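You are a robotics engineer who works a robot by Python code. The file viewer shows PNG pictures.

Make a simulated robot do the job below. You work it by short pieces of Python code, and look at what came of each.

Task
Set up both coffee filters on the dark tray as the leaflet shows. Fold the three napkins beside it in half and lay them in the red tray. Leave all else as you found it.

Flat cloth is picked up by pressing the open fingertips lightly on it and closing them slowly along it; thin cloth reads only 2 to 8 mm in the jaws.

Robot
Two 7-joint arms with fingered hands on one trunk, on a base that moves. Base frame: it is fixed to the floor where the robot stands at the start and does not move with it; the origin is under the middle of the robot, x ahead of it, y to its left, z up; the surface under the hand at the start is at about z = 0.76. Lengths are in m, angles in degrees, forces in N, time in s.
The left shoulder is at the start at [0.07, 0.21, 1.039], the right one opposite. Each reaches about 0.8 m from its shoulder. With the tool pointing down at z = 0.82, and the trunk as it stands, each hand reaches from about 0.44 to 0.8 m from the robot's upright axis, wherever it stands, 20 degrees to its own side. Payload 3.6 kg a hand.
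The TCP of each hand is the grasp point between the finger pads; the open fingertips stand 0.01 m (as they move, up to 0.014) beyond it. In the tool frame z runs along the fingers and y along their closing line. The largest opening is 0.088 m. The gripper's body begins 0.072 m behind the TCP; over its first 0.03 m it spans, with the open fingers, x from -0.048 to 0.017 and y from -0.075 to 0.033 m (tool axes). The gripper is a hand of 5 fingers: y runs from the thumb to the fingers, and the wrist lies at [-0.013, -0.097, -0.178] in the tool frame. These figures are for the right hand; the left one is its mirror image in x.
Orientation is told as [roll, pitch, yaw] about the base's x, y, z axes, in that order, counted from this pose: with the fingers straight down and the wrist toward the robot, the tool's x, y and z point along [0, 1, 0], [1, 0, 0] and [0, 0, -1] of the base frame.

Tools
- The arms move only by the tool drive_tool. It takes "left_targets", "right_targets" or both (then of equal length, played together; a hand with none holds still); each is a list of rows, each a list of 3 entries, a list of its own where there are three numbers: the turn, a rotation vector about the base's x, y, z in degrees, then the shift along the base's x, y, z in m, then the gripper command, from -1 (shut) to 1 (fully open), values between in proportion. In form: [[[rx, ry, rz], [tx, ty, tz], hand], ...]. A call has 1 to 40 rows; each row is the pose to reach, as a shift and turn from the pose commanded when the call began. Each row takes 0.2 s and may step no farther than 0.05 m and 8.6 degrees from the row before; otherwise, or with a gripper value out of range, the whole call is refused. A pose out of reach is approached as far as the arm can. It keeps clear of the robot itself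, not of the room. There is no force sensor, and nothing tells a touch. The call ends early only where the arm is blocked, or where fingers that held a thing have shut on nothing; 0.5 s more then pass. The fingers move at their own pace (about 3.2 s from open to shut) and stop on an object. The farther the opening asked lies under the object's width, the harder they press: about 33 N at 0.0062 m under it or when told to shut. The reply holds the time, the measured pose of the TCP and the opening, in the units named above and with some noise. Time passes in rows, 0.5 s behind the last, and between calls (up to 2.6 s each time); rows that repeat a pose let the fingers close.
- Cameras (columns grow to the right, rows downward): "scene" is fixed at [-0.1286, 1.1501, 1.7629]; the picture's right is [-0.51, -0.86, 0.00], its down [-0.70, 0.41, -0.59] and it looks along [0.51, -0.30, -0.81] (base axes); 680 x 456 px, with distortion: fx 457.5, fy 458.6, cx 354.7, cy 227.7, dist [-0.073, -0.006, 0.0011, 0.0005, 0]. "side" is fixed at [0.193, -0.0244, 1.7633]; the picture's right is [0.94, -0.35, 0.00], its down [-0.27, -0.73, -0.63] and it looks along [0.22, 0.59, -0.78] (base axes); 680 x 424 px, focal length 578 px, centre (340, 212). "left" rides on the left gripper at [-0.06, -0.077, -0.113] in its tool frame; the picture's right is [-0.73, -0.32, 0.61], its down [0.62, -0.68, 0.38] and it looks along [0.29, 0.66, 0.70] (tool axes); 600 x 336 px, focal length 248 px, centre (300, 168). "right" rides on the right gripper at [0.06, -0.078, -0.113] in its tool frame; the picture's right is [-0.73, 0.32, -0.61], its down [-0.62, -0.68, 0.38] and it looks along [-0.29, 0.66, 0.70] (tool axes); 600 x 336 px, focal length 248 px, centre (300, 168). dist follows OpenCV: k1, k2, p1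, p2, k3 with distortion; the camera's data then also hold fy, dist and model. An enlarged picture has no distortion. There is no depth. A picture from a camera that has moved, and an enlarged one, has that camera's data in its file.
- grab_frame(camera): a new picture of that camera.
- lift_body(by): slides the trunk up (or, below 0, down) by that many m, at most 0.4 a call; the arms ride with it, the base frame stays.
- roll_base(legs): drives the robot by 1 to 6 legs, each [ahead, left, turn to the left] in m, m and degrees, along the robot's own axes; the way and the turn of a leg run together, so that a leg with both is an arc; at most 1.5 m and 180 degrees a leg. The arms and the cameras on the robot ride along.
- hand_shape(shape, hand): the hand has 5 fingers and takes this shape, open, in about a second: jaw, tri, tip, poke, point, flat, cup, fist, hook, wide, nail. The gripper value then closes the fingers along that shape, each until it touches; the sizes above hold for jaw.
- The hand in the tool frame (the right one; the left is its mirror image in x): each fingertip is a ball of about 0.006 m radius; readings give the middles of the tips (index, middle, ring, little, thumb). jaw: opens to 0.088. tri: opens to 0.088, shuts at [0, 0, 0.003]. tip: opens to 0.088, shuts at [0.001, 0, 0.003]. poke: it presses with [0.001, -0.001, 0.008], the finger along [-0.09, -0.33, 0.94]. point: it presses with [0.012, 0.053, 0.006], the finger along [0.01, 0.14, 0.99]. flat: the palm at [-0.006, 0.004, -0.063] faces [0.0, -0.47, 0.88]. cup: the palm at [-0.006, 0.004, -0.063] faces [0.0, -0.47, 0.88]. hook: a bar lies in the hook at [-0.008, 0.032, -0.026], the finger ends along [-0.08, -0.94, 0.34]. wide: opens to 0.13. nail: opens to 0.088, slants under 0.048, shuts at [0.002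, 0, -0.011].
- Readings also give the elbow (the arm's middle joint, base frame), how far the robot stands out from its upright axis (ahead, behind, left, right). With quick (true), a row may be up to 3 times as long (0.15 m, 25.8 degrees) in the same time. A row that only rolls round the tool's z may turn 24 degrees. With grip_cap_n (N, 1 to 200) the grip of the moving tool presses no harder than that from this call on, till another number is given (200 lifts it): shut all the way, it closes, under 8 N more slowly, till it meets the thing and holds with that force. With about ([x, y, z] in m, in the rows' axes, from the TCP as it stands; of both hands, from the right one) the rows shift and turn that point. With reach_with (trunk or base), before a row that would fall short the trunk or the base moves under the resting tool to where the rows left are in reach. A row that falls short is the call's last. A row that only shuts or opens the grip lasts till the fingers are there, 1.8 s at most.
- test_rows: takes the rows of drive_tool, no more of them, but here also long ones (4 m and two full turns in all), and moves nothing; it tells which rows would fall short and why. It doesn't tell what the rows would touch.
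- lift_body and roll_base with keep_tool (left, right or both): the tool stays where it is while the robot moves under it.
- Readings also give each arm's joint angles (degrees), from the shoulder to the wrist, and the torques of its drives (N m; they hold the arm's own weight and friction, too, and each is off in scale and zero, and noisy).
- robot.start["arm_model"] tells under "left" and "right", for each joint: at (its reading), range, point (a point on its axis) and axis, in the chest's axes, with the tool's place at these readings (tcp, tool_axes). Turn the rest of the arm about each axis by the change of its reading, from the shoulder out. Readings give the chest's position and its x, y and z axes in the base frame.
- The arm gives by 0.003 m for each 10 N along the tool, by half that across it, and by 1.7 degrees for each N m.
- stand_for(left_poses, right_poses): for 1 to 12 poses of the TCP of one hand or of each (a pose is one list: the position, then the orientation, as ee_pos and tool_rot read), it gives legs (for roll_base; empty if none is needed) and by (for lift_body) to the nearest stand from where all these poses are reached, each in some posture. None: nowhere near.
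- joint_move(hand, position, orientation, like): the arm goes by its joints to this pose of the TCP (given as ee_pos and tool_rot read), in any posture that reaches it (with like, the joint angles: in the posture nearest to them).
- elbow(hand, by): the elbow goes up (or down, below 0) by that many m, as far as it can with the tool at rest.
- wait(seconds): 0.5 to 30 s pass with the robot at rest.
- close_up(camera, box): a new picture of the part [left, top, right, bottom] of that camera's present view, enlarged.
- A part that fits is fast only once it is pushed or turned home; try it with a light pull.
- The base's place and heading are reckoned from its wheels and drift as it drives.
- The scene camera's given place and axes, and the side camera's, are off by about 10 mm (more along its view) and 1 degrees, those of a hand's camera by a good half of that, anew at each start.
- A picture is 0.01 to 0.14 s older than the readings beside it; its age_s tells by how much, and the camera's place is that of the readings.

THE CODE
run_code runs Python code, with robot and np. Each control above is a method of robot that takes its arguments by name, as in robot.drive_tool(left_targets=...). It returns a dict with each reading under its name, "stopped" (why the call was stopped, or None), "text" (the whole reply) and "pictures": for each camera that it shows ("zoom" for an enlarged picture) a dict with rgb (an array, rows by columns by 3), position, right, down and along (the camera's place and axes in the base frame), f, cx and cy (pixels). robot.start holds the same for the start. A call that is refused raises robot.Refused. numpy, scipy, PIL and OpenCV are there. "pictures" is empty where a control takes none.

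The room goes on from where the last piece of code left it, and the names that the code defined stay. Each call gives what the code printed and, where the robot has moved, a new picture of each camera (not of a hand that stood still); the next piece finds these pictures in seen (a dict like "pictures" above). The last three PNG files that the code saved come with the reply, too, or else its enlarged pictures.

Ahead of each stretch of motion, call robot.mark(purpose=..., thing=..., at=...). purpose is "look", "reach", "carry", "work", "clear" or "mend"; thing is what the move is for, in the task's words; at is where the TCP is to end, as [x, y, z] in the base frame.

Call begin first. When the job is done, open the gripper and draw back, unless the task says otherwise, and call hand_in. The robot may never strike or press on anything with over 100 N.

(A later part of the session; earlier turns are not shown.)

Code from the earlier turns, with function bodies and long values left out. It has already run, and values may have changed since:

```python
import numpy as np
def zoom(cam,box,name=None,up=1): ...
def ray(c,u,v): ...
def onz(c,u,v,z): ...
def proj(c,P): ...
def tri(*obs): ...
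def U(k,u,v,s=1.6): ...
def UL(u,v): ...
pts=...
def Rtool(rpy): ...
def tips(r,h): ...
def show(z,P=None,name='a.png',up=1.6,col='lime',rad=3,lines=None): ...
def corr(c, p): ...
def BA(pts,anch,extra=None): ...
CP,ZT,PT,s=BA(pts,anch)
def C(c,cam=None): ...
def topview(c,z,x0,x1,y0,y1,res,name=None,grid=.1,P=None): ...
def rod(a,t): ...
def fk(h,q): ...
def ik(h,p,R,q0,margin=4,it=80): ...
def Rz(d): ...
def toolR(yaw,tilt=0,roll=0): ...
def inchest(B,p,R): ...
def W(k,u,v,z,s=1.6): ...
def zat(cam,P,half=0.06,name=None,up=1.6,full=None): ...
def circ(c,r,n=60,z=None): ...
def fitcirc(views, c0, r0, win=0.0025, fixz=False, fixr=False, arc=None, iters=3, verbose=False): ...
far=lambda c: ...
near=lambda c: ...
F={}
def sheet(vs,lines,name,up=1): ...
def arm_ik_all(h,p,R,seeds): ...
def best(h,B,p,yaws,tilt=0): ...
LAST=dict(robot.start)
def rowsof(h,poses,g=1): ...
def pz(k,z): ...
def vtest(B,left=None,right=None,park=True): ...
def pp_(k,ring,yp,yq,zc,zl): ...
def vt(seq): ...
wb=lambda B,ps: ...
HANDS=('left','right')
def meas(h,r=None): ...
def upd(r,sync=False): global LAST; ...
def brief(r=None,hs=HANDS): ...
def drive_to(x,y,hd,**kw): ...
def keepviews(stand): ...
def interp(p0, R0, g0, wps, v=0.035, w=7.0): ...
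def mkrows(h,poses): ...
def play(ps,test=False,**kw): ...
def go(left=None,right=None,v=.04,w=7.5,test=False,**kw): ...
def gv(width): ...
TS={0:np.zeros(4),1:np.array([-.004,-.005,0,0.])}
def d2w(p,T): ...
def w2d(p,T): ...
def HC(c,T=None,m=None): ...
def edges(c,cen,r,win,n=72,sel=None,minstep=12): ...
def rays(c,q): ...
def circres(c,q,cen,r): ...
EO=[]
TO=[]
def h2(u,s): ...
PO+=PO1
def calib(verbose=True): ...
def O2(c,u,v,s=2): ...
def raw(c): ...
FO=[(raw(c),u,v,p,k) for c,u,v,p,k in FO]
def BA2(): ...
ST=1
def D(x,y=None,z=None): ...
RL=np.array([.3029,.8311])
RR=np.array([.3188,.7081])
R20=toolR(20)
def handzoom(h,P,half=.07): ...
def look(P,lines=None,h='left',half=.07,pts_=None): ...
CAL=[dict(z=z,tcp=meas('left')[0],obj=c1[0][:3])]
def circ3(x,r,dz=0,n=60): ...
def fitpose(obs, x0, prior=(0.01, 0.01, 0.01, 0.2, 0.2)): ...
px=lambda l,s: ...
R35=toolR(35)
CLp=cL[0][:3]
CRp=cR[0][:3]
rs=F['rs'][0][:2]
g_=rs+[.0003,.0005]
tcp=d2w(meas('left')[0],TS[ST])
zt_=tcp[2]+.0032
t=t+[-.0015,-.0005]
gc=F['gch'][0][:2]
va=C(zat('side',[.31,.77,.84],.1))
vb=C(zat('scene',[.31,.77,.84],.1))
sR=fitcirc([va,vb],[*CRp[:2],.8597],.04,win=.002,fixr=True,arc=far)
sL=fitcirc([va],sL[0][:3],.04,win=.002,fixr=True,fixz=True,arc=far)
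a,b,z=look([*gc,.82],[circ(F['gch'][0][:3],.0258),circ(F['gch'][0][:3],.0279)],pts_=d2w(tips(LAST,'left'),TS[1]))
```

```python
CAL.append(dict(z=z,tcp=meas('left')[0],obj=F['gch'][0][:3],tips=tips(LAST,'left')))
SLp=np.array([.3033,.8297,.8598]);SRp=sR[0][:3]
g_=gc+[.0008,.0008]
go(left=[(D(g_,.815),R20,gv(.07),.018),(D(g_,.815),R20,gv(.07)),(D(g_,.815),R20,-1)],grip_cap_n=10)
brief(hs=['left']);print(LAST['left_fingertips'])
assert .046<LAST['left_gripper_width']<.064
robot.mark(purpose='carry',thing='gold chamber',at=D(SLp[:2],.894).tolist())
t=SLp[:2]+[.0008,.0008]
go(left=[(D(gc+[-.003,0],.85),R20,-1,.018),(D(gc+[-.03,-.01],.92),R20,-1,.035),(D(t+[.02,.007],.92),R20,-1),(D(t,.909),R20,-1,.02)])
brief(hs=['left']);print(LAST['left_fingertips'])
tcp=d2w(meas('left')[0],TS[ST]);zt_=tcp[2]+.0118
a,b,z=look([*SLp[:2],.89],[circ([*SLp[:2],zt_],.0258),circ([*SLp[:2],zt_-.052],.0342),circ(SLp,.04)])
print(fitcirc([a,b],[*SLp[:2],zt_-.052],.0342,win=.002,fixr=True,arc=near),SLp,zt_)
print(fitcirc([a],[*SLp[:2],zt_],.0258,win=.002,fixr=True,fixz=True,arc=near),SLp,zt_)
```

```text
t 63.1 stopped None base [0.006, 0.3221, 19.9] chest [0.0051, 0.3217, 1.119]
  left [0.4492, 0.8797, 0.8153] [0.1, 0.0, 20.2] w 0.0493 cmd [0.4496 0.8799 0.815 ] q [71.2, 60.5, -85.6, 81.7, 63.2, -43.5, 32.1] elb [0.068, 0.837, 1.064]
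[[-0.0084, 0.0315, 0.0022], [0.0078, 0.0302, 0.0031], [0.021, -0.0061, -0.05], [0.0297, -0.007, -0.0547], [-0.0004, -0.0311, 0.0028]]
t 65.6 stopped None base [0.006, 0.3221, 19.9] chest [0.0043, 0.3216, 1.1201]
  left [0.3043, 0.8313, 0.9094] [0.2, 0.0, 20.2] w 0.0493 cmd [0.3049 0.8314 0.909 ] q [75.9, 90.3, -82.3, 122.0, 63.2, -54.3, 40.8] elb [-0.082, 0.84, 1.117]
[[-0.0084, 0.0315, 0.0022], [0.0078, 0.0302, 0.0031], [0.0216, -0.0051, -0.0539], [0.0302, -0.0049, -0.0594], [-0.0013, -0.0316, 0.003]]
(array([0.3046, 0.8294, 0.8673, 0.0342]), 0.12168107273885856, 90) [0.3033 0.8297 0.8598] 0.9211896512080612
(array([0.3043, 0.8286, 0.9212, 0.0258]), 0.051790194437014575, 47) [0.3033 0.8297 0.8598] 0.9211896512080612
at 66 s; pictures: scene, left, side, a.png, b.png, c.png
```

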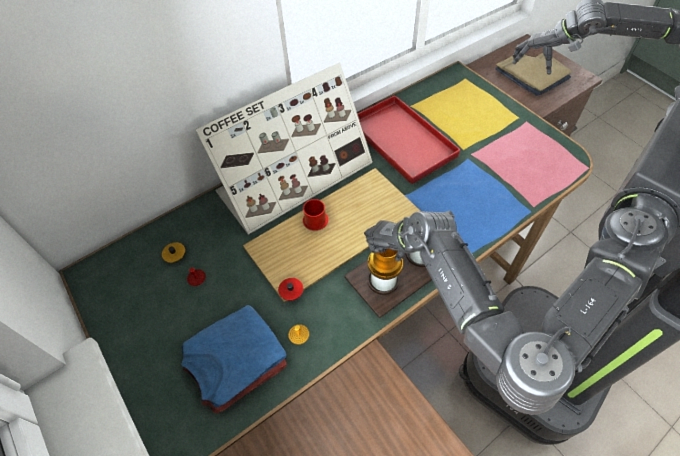

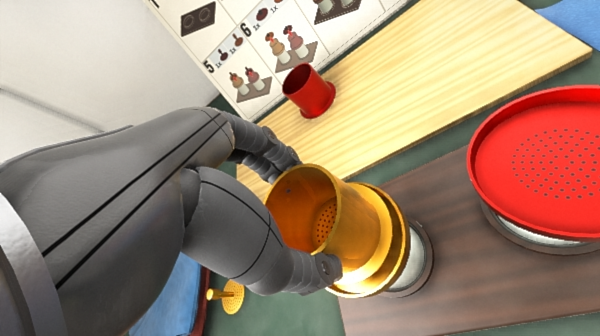

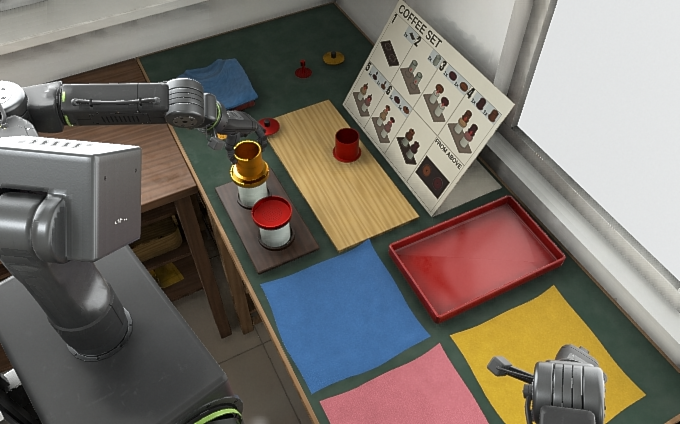

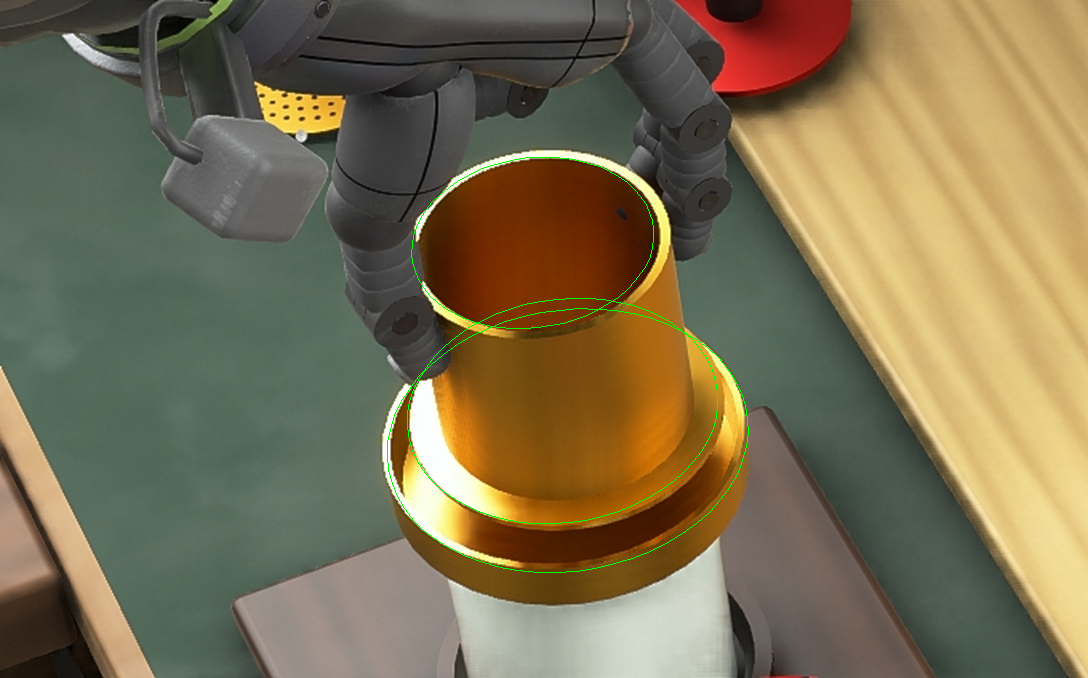

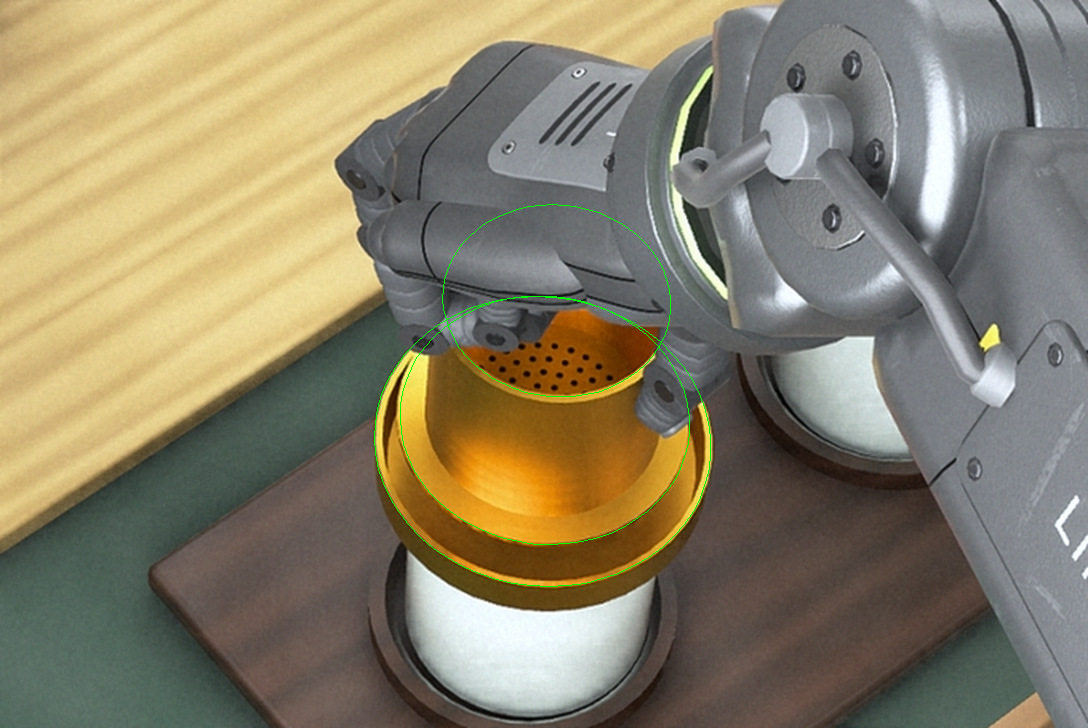

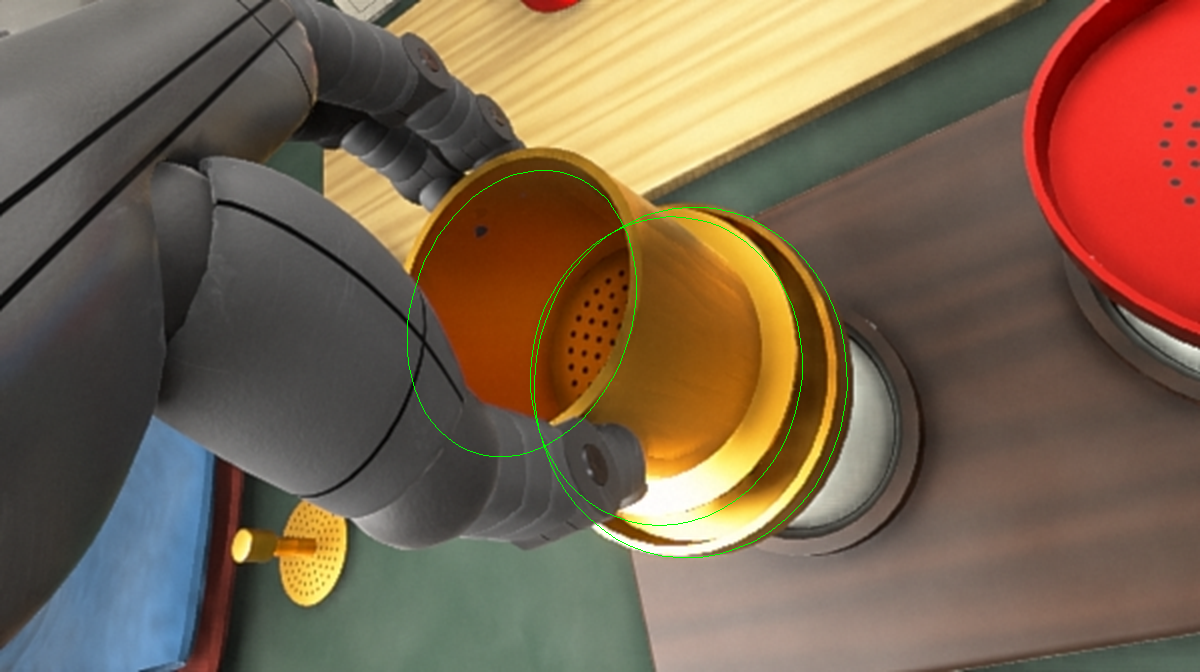

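```python
t=t+[-.0009,.0004]
go(left=[(D(t,.901),R20,-1,.008),(D(t,.893),R20,-1,.005),(D(t,.893),R20,-1)])
brief(hs=['left'])
robot.mark(purpose='clear',thing='gold chamber',at=D(t,.935).tolist())
rc=F['rch'][0][:2]
go(left=[(D(t,.893),R20,gv(.072)),(D(t,.937),R20,gv(.074),.022)])
robot.mark(purpose='reach',thing='red chamber',at=D(rc,.815).tolist())
g_=rc+[.0008,.0008]
go(left=[(D(t+[.09,.02],.937),R20,gv(.074)),(D(rc+[-.03,-.007],.885),R20,gv(.074)),(D(g_,.85),R20,gv(.074),.03)])
brief(hs=['left']);print(LAST['left_fingertips'])
va=C(zat('side',[.31,.77,.87],.1));vb=C(zat('scene',[.31,.77,.87],.1))
hL=fitcirc([va,vb],[*SLp[:2],.906],.0258,win=.002,fixr=True,arc=near);print(hL)
a,b,z=look([*rc,.82],[circ(F['rch'][0][:3],.0258),circ(F['rch'][0][:3],.0279)],pts_=d2w(tips(LAST,'left'),TS[1]))
sheet([va,vb],[circ(hL[0][:3],.0258),circ(SRp,.04),circ(SLp,.04)],'b.png')
```

```text
t 66.8 stopped None base [0.006, 0.3221, 19.9] chest [0.0044, 0.3216, 1.1201]
  left [0.3035, 0.8314, 0.8942] [0.1, 0.0, 20.2] w 0.0493 cmd [0.304  0.8318 0.893 ] q [74.2, 90.1, -83.5, 121.7, 60.9, -52.1, 42.1] elb [-0.081, 0.84, 1.116]
t 71.1 stopped None base [0.006, 0.3221, 19.9] chest [0.0058, 0.3216, 1.1188]
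  left [0.5484, 0.8927, 0.8501] [-0.2, 0.0, 20.0] w 0.075 cmd [0.5486 0.8927 0.85  ] q [77.4, 39.9, -82.4, 49.8, 75.1, -46.8, 13.3] elb [0.171, 0.791, 1.067]
[[-0.0066, 0.0419, 0.0038], [0.0058, 0.0425, 0.004], [0.0206, -0.0059, -0.0457], [0.0295, -0.0069, -0.0518], [-0.001, -0.0429, 0.0032]]
(array([0.3032, 0.8296, 0.9061, 0.0258]), 0.09237507562086592, 96)
at 71 s; pictures: scene, left, side, a.png, c.png, b.png
```

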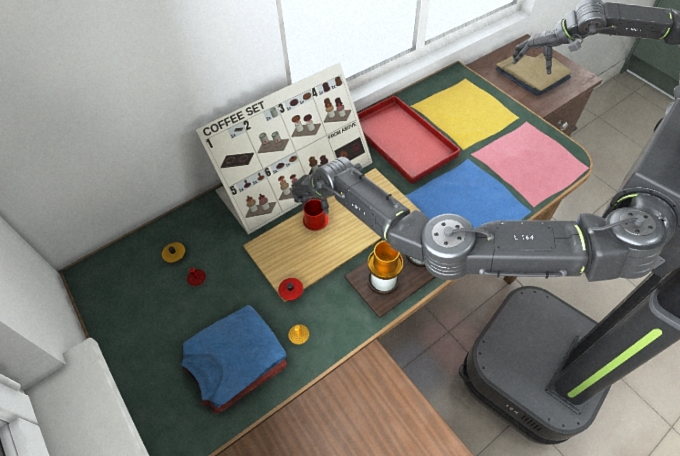

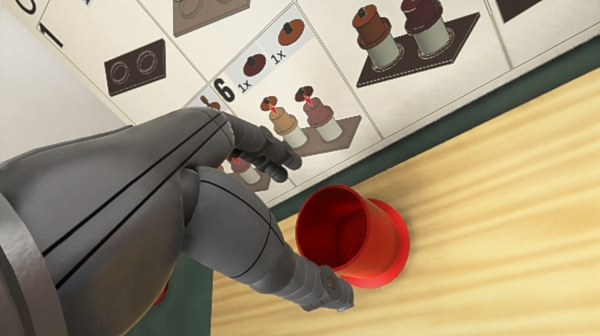

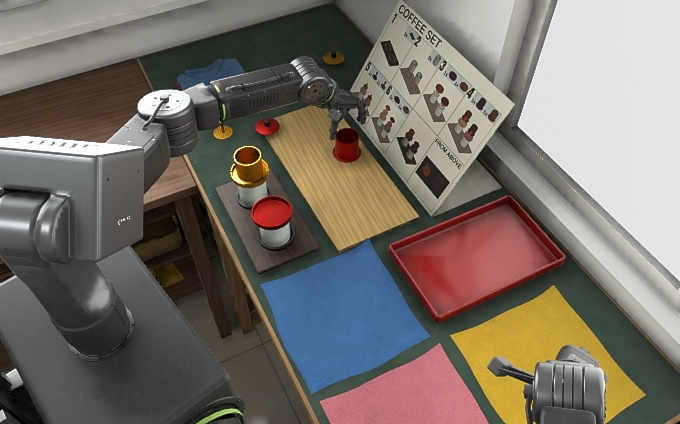

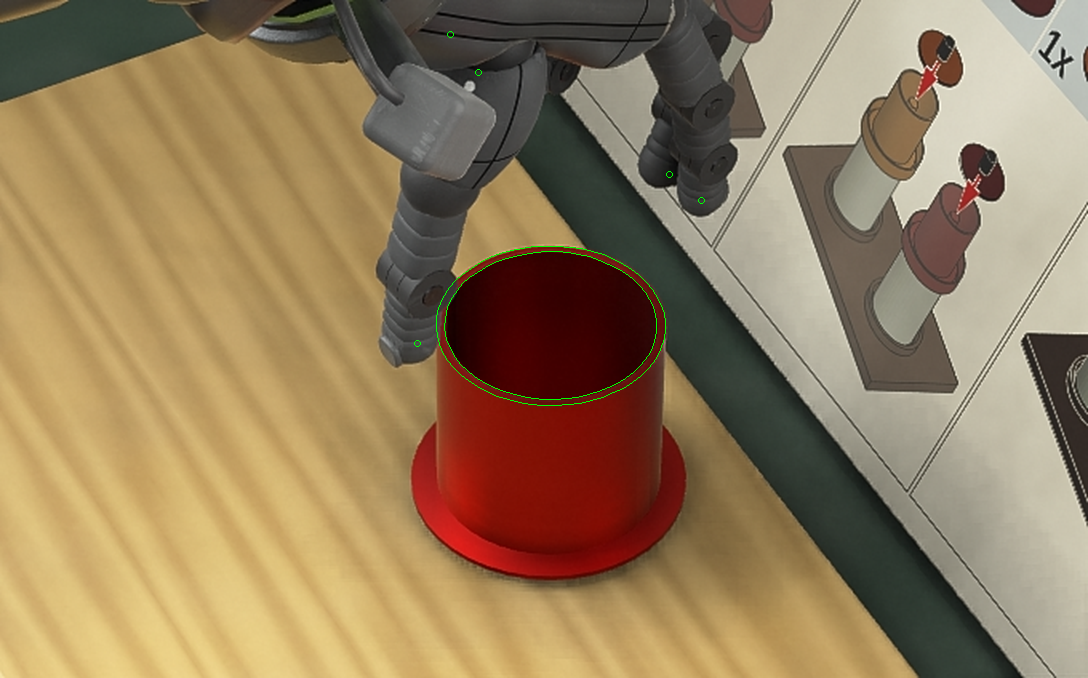

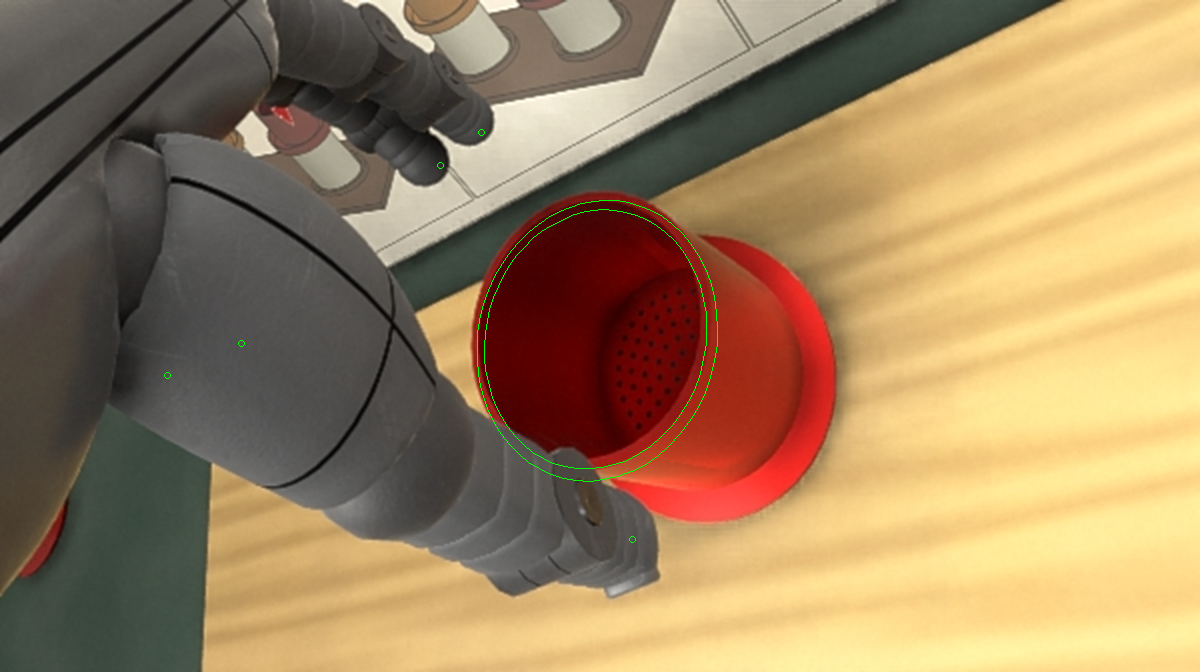

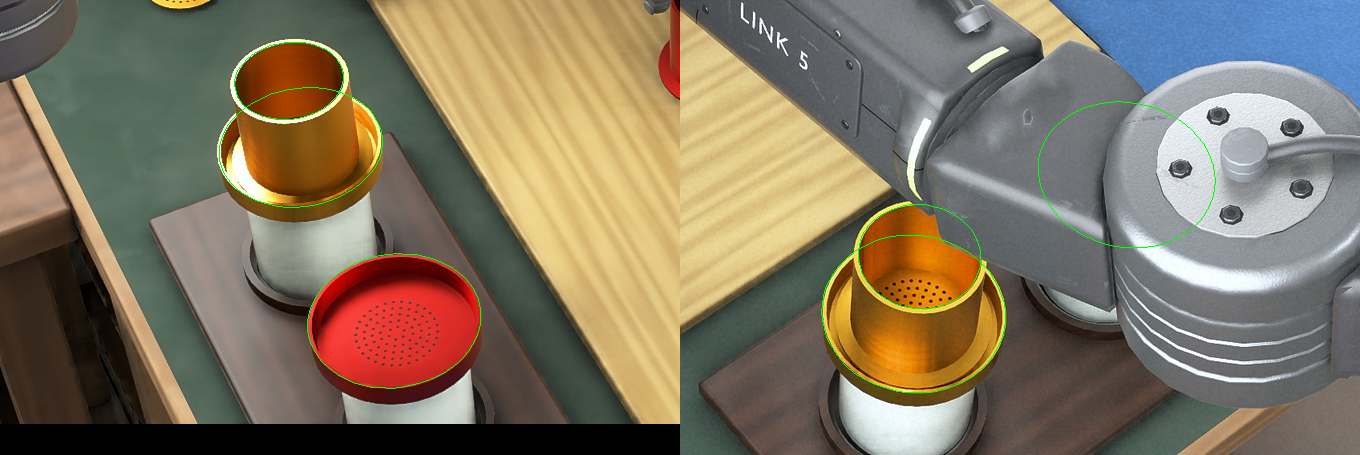

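```python
HLp=hL[0][:3]
CAL.append(dict(z=z,tcp=meas('left')[0],obj=F['rch'][0][:3],tips=tips(LAST,'left')))
go(left=[(D(g_,.815),R20,gv(.07),.018),(D(g_,.815),R20,gv(.07)),(D(g_,.815),R20,-1)],grip_cap_n=10)
brief(hs=['left']);print(LAST['left_fingertips'])
assert .046<LAST['left_gripper_width']<.064
robot.mark(purpose='carry',thing='red chamber',at=D(SRp[:2],.894).tolist())
t=SRp[:2]+[0,.001]
go(left=[(D(rc+[-.004,-.004],.845),R20,-1,.016),(D([.43,.765],.92),R20,-1,.04),(D(t+[.02,.005],.92),R20,-1),(D(t,.909),R20,-1,.02)])
brief(hs=['left']);print(LAST['left_fingertips'])
tcp=d2w(meas('left')[0],TS[ST]);zt_=tcp[2]+.0118
a,b,z=look([*SRp[:2],.89],[circ([*SRp[:2],zt_],.0258),circ([*SRp[:2],zt_-.053],.0342),circ(SRp,.04)])
print(fitcirc([a,b],[*SRp[:2],zt_-.053],.0342,win=.002,fixr=True,arc=near),SRp,zt_)
print(fitcirc([a],[*SRp[:2],zt_],.0258,win=.002,fixr=True,fixz=True,arc=near),SRp,zt_)
```

```text
t 73.7 stopped None base [0.006, 0.3221, 19.9] chest [0.0059, 0.3216, 1.1188]
  left [0.5488, 0.893, 0.8149] [-0.1, -0.1, 20.1] w 0.0489 cmd [0.5486 0.8927 0.815 ] q [73.7, 37.6, -81.7, 45.6, 75.1, -43.0, 11.4] elb [0.177, 0.783, 1.05]
[[-0.0072, 0.0304, 0.0035], [0.0076, 0.029, 0.003], [0.0207, -0.0056, -0.05], [0.0302, -0.0076, -0.0549], [0.0002, -0.033, 0.0029]]
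t 76.7 stopped None base [0.006, 0.3221, 19.9] chest [0.0046, 0.3213, 1.119]
  left [0.3172, 0.709, 0.9095] [-0.1, -0.1, 20.1] w 0.0487 cmd [0.3173 0.7093 0.909 ] q [75.9, 79.0, -82.4, 138.3, 50.0, -70.3, 66.1] elb [-0.024, 0.849, 1.102]
[[-0.0081, 0.0296, 0.0034], [0.0076, 0.029, 0.003], [0.0215, -0.0036, -0.0548], [0.0308, -0.005, -0.0587], [0.0007, -0.0324, 0.0034]]
(array([0.3155, 0.7067, 0.8685, 0.0342]), 0.1346452665631978, 87) [0.3163 0.7074 0.8606] 0.9212896512080612
(array([0.3162, 0.7053, 0.9213, 0.0258]), 0.10117133352120083, 45) [0.3163 0.7074 0.8606] 0.9212896512080612
at 77 s; pictures: scene, left, side, a.png, b.png, c.png
```

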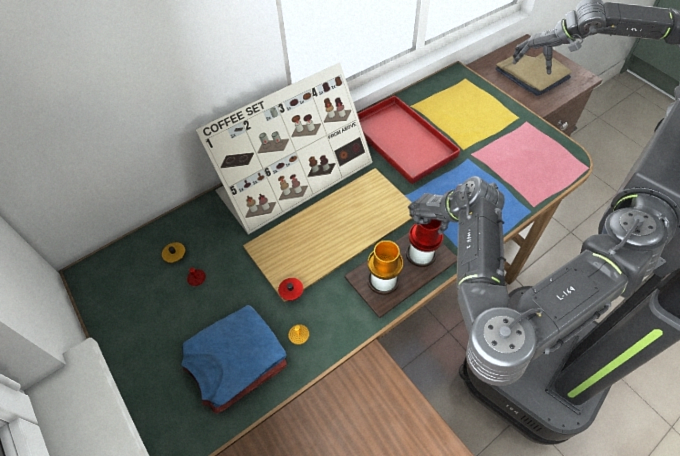

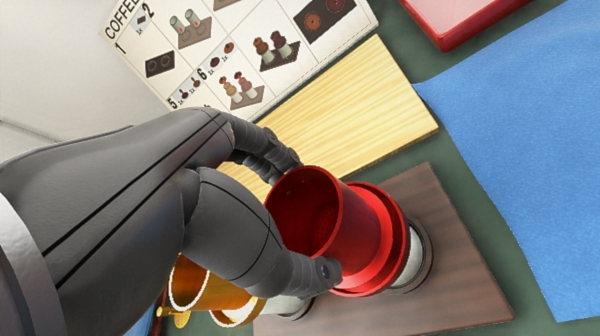

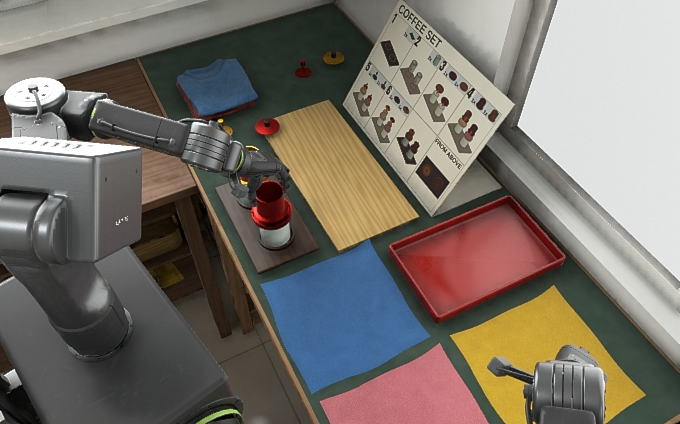

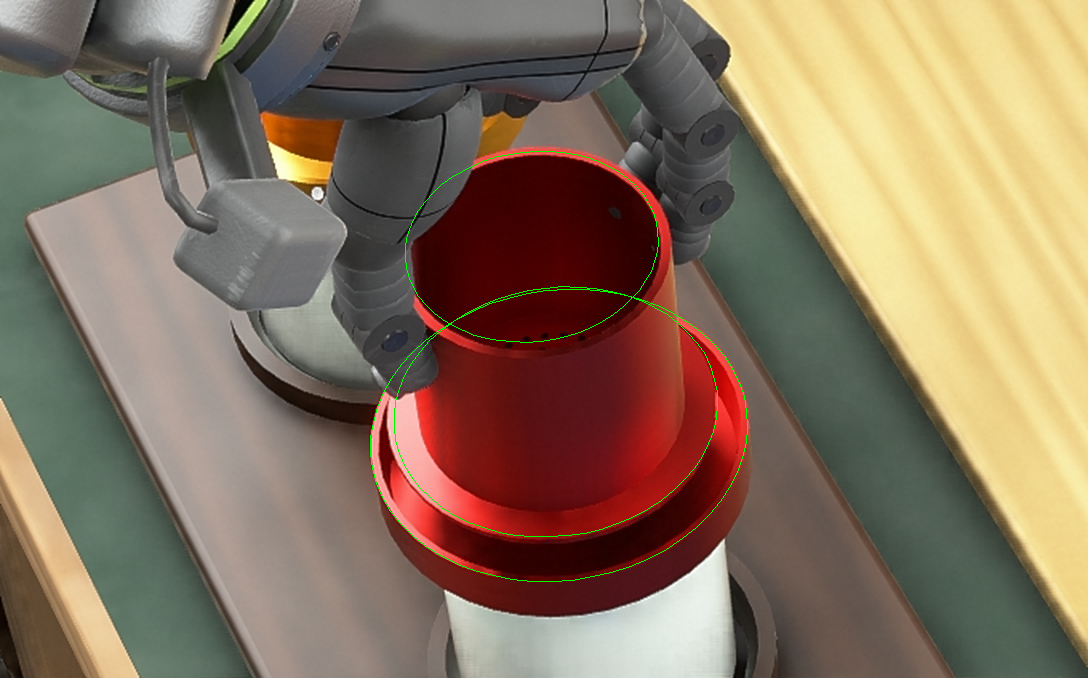

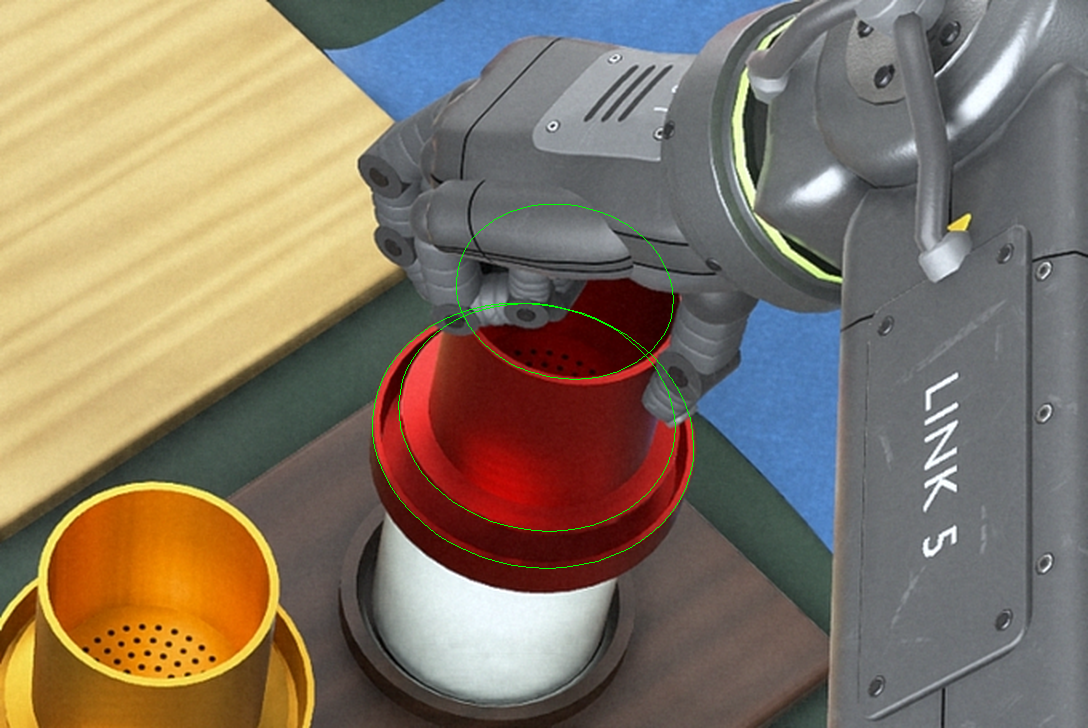

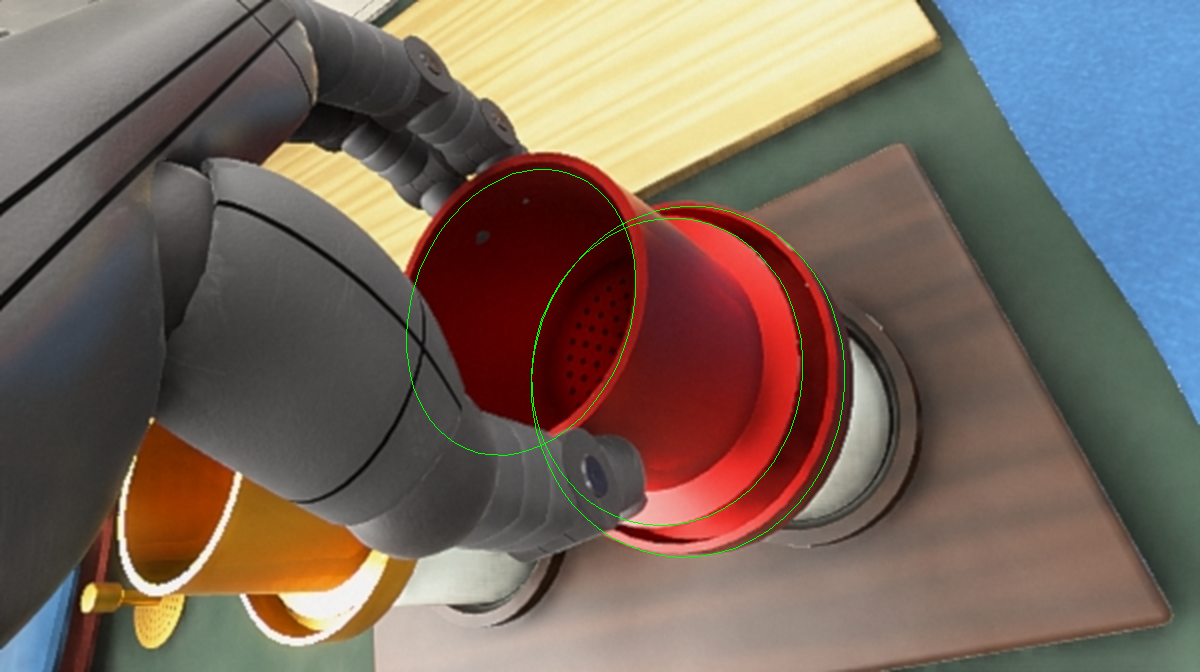

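```python
t=t+[.0007,.0011]
go(left=[(D(t,.901),R20,-1,.008),(D(t,.8935),R20,-1,.005),(D(t,.8935),R20,-1)])
brief(hs=['left'])
robot.mark(purpose='clear',thing='red chamber',at=D(t,.94).tolist())
go(left=[(D(t,.8935),R20,gv(.072)),(D(t,.94),R20,gv(.074),.024)])
gp=F['gpr'][0][:2];R30=toolR(30)
robot.mark(purpose='reach',thing='gold press',at=D(gp,.803).tolist())
g_=gp+[.0005,.0008]
go(left=[(D([.31,.86],.955),R20,gv(.05),.035),(D(gp+[0,-.05],.90),R30,gv(.034),.035),(D(g_,.85),R30,gv(.034),.025),(D(g_,.828),R30,gv(.034),.015)])
brief(hs=['left']);print(LAST['left_fingertips'])
va=C(zat('side',[.31,.77,.87],.1));vb=C(zat('scene',[.31,.77,.87],.1))
hR=fitcirc([va,vb],[*SRp[:2],.9065],.0258,win=.002,fixr=True,arc=near);print(hR)
hL=fitcirc([va,vb],HLp,.0258,win=.002,fixr=True,arc=near);print(hL)
a,b,z=look([*gp,.80],[circ(F['gpr'][0][:3],.0235),circ([*gp,.8055],.0065)],pts_=d2w(tips(LAST,'left'),TS[1]),half=.05)
sheet([va,vb,b],[circ(hL[0][:3],.0258),circ(hR[0][:3],.0258),circ(SRp,.04),circ(SLp,.04)],'b.png')
```

```text
t 78.0 stopped None base [0.006, 0.3221, 19.9] chest [0.0047, 0.3214, 1.119]
  left [0.3181, 0.71, 0.8942] [-0.1, -0.1, 20.1] w 0.0493 cmd [0.318  0.7104 0.8935] q [73.8, 78.6, -83.5, 137.6, 47.0, -68.6, 67.0] elb [-0.023, 0.849, 1.098]
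t 84.3 stopped None base [0.006, 0.3221, 19.9] chest [0.0046, 0.3221, 1.1188]
  left [0.2862, 1.0711, 0.8279] [-0.1, -0.3, 30.1] w 0.0336 cmd [0.286  1.0712 0.828 ] q [70.7, 77.6, -87.8, 63.3, 99.0, -36.1, -7.8] elb [-0.019, 0.849, 1.089]
[[-0.0071, 0.0232, 0.0032], [0.0067, 0.0229, 0.0032], [0.0209, -0.005, -0.0461], [0.0309, -0.0067, -0.0519], [0.0004, -0.0241, 0.0037]]
(array([0.3162, 0.707 , 0.9056, 0.0258]), 0.09584783605521771, 96)
(array([0.3032, 0.8295, 0.9061, 0.0258]), 0.09842499011671751, 96)
at 84 s; pictures: scene, left, side, a.png, c.png, b.png
```

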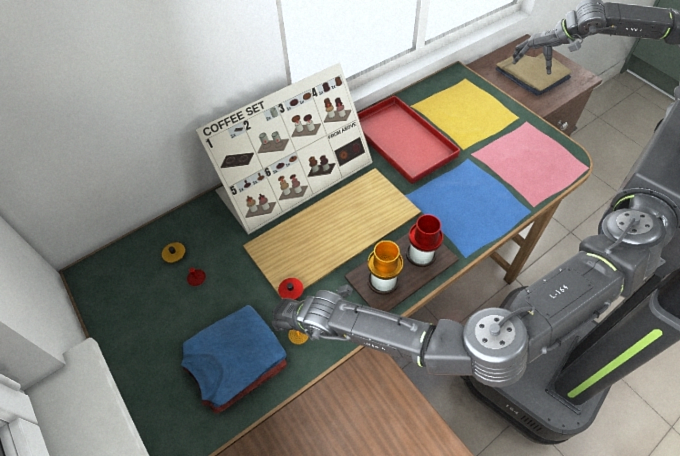

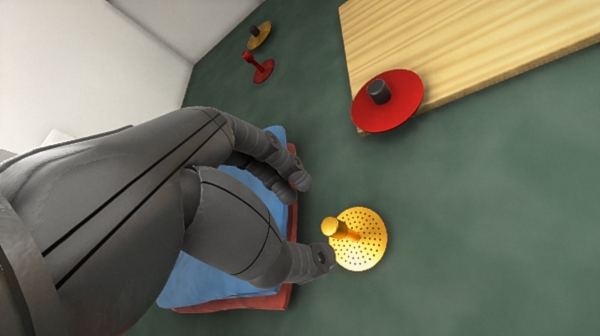

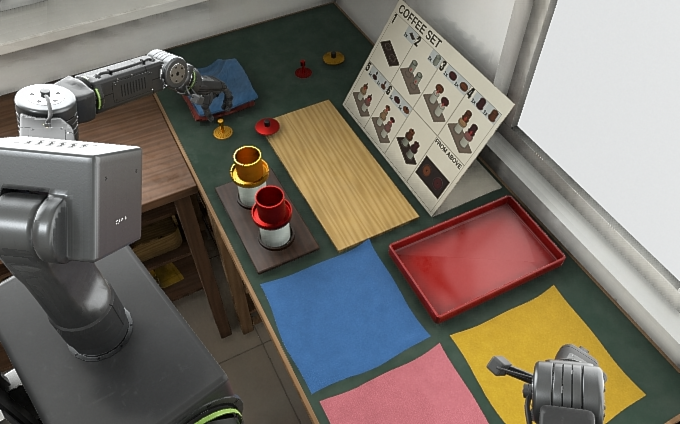

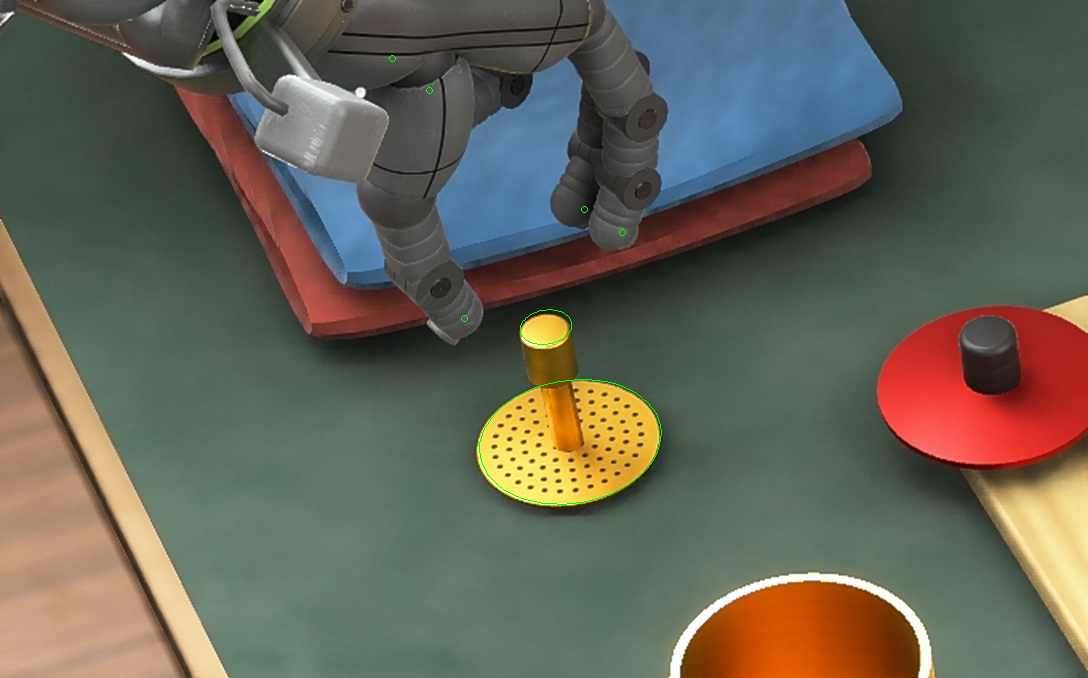

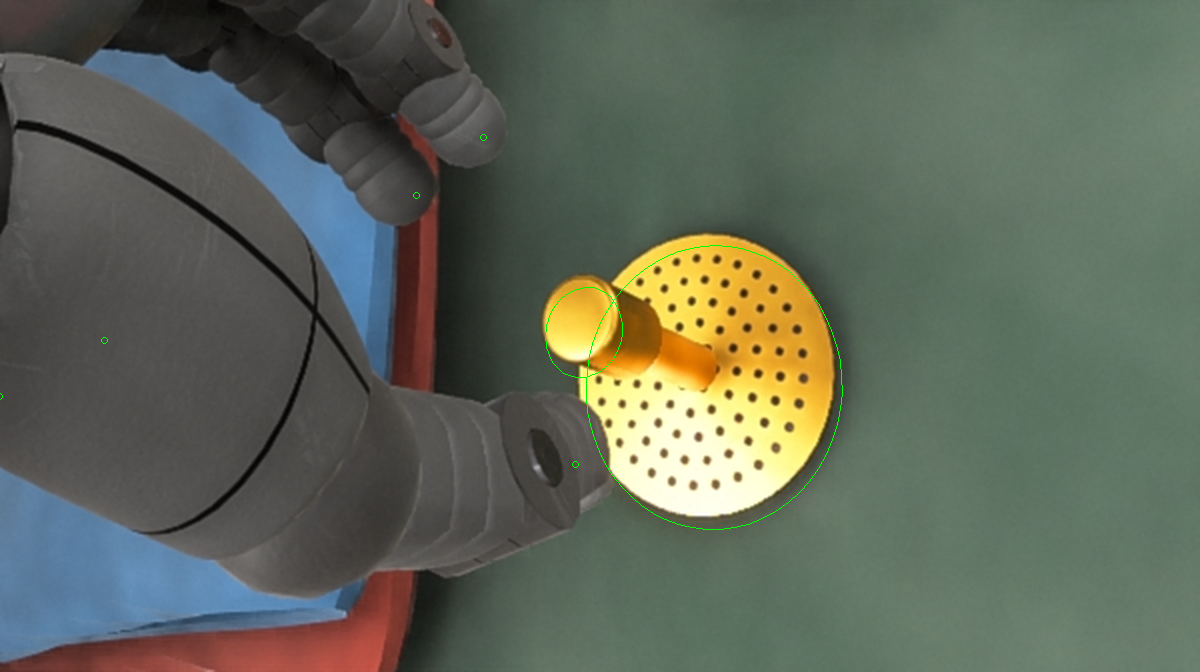

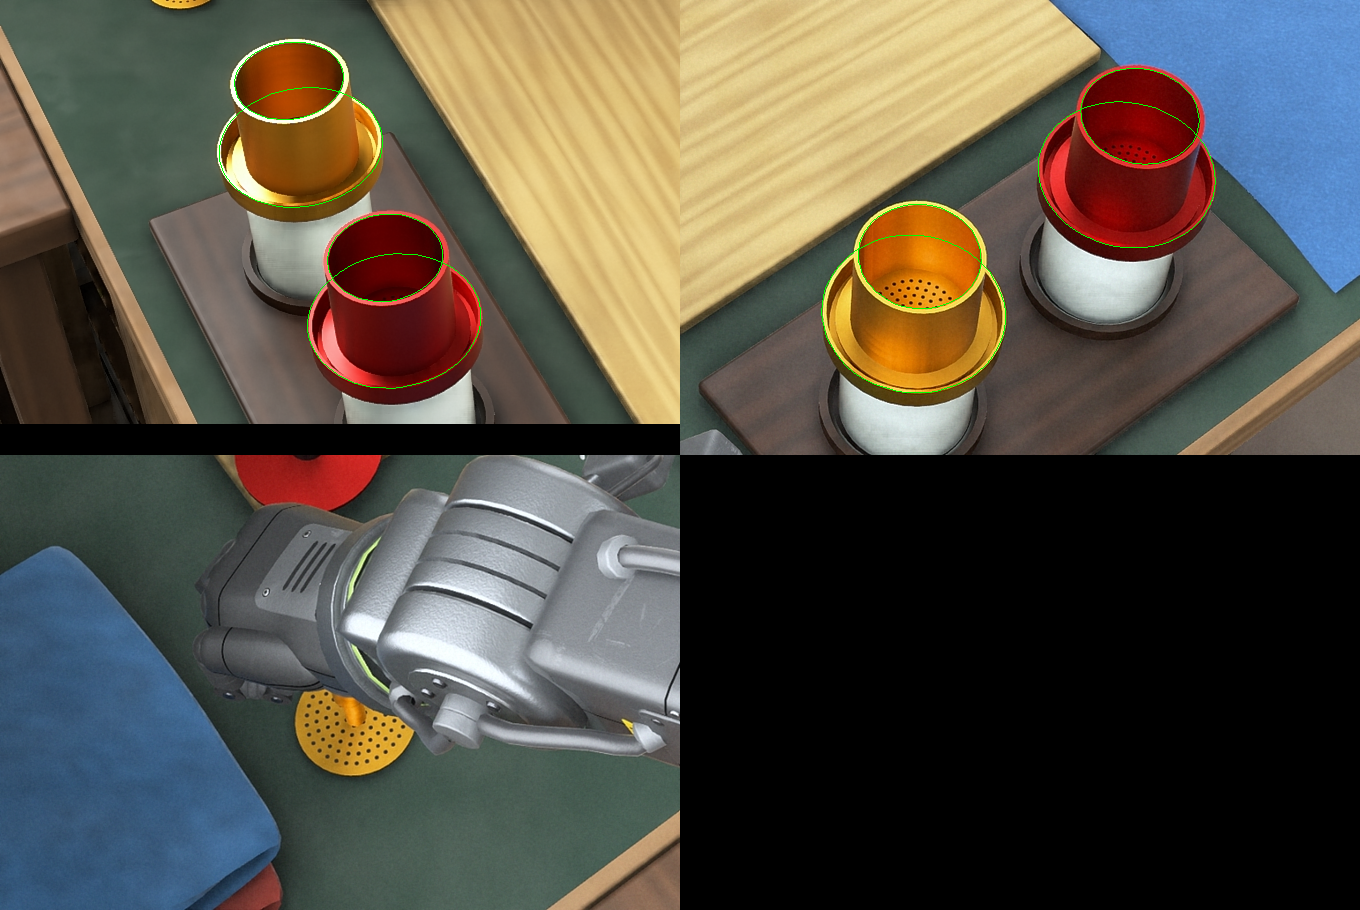

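```python
HRp=hR[0][:3];HLp=hL[0][:3]
tl=tips(LAST,'left')
CAL.append(dict(z=z,tcp=meas('left')[0],obj=F['gpr'][0][:3],tips=tl))
TO[:]=[(z,h2(468,2),h2(125,2),tl[0],.0008),(z,h2(399,2),h2(186,2),tl[1],.0008)]
c_=CAL[5];TO+=[(c_['z'],h2(473,2),h2(123,2),c_['tips'][0],.001),(c_['z'],h2(425,2),h2(164,2),c_['tips'][1],.001)]
PO[:]=[(c,u,v,PT[k],2.0*c['f']/248) for k,o in pts.items() for c,u,v in o if c['cam'] in HANDS]
FOs=list(FO);FO[:]=[(C(c),u,v,p,k) for c,u,v,p,k in FOs]
FO+=[(a,h2(464,1.6),h2(319,1.6),tl[4],1),(a,h2(614,1.6),h2(228,1.6),tl[0],1),(a,h2(574,1.6),h2(205,1.6),tl[1],1)]
items=[(CAL[0]['z'],np.array([*RL,.7817]),.0348,lambda c:c>.6),(CAL[0]['z'],np.array([*RR,.7817]),.0348,None),(CAL[0]['z'],CAL[0]['obj'],.0268,near),(CAL[1]['z'],CAL[1]['obj'],.0268,near),(CAL[1]['z'],CAL[1]['obj'],.031,far),
 (CAL[2]['z'],CAL[2]['obj'],.04,lambda c:c<-.2),(CAL[4]['z'],CAL[4]['obj'],.04,lambda c:c<-.2),(CAL[5]['z'],CAL[5]['obj'],.0279,lambda c:c<-.2),(CAL[6]['z'],CAL[6]['obj'],.0279,lambda c:c<-.2),(CAL[5]['z'],F['gfl'][0][:3],.0342,lambda c:c>.3),(z,F['gpr'][0][:3],.0235,None)]
CPb=dict(CP);TSb=dict(TS)
CP['left']=CP['left']+np.array([0,0,0,.0009,.0009,0])
for it in range(3):
    EO[:]=[(v,edges(HC(v),cen,r,.0016,sel=sel),cen,r) for v,cen,r,sel in items]
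    calib(it==2)
print([ (len(q),round(float(np.median(np.abs(circres(HC(v),q,cen,r))))*1000,2)) for v,q,cen,r in EO])
show(HC(z),d2w(tl,TS[1]),'a.png',2,lines=[circ(F['gpr'][0][:3],.0235),circ([*gp,.8055],.0065)])
sheet([HC(CAL[i]['z']) for i in(1,2,5,6)],[circ(F[k][0][:3],F[k][0][3]) for k in('cupB','cupBi','gs','gch','gfl','rch','rfl')],'b.png')
print(d2w(meas('left')[0],TS[1]),gp)
```

```text
cost 91.23819316977855 445
left [-0.147  -0.289  -0.1058] [-0.0024 -0.0015  0.0029]
right [0.1429 0.2822 0.5479] [ 0.0037 -0.0041  0.003 ]
{0: array([0.0001, 0.0006, 0.0004, 0.0114]), 1: array([-0.0014, -0.0003,  0.0006,  0.0048])}
[(22, 0.07), (23, 0.05), (29, 0.08), (36, 0.14), (32, 0.21), (26, 1.09), (24, 0.43), (10, 1.43), (26, 0.29), (30, 0.15), (65, 0.3)]
[0.2848 1.0708 0.8285] [0.2852 1.0696]
at 84 s; pictures: a.png, b.png
```

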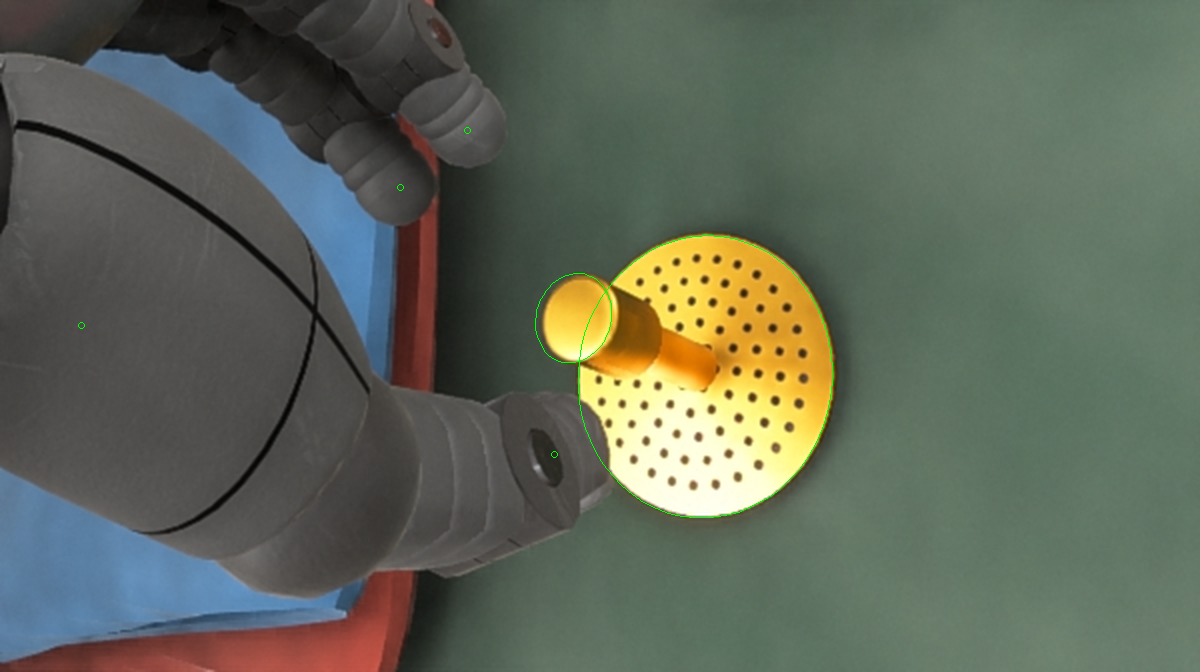

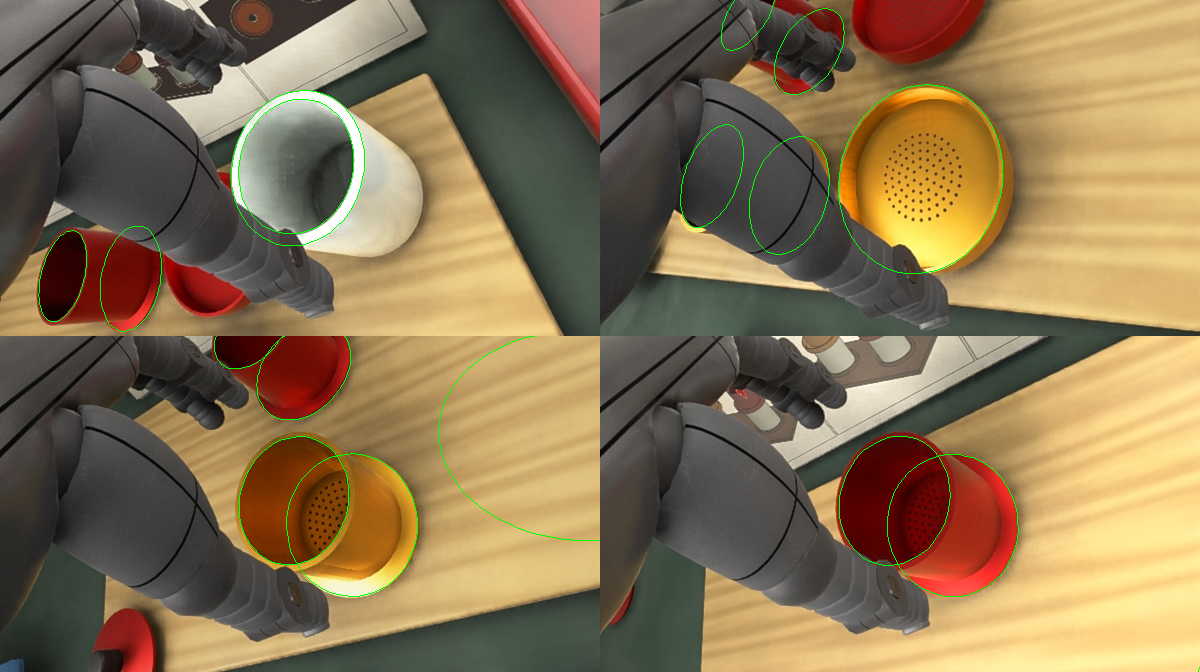

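```python
g_=gp+[0,0]
go(left=[(D(g_,.815),R30,gv(.028),.014),(D(g_,.8025),R30,gv(.026),.007),(D(g_,.8025),R30,gv(.026)),(D(g_,.8025),R30,-1)],grip_cap_n=8)
brief(hs=['left']);print(LAST['left_fingertips'])
a,b,z=look([*gp,.795],[circ(F['gpr'][0][:3],.0235),circ([*gp,.8045],.0065)],pts_=d2w(tips(LAST,'left'),TS[1]),half=.05)
```

```text
t 87.0 stopped None base [0.006, 0.3221, 19.9] chest [0.0046, 0.3221, 1.1188]
  left [0.2864, 1.0698, 0.8025] [-0.1, -0.3, 30.1] w 0.0061 cmd [0.2866 1.0699 0.8019] q [67.1, 75.8, -87.9, 61.2, 101.4, -32.6, -9.7] elb [-0.012, 0.848, 1.0799]
[[-0.0081, 0.0074, 0.0028], [0.0083, 0.0086, 0.0032], [0.0207, -0.006, -0.0513], [0.0301, -0.0062, -0.0549], [-0.0003, -0.0082, 0.0014]]
at 87 s; pictures: scene, left, side, a.png, b.png, c.png
```

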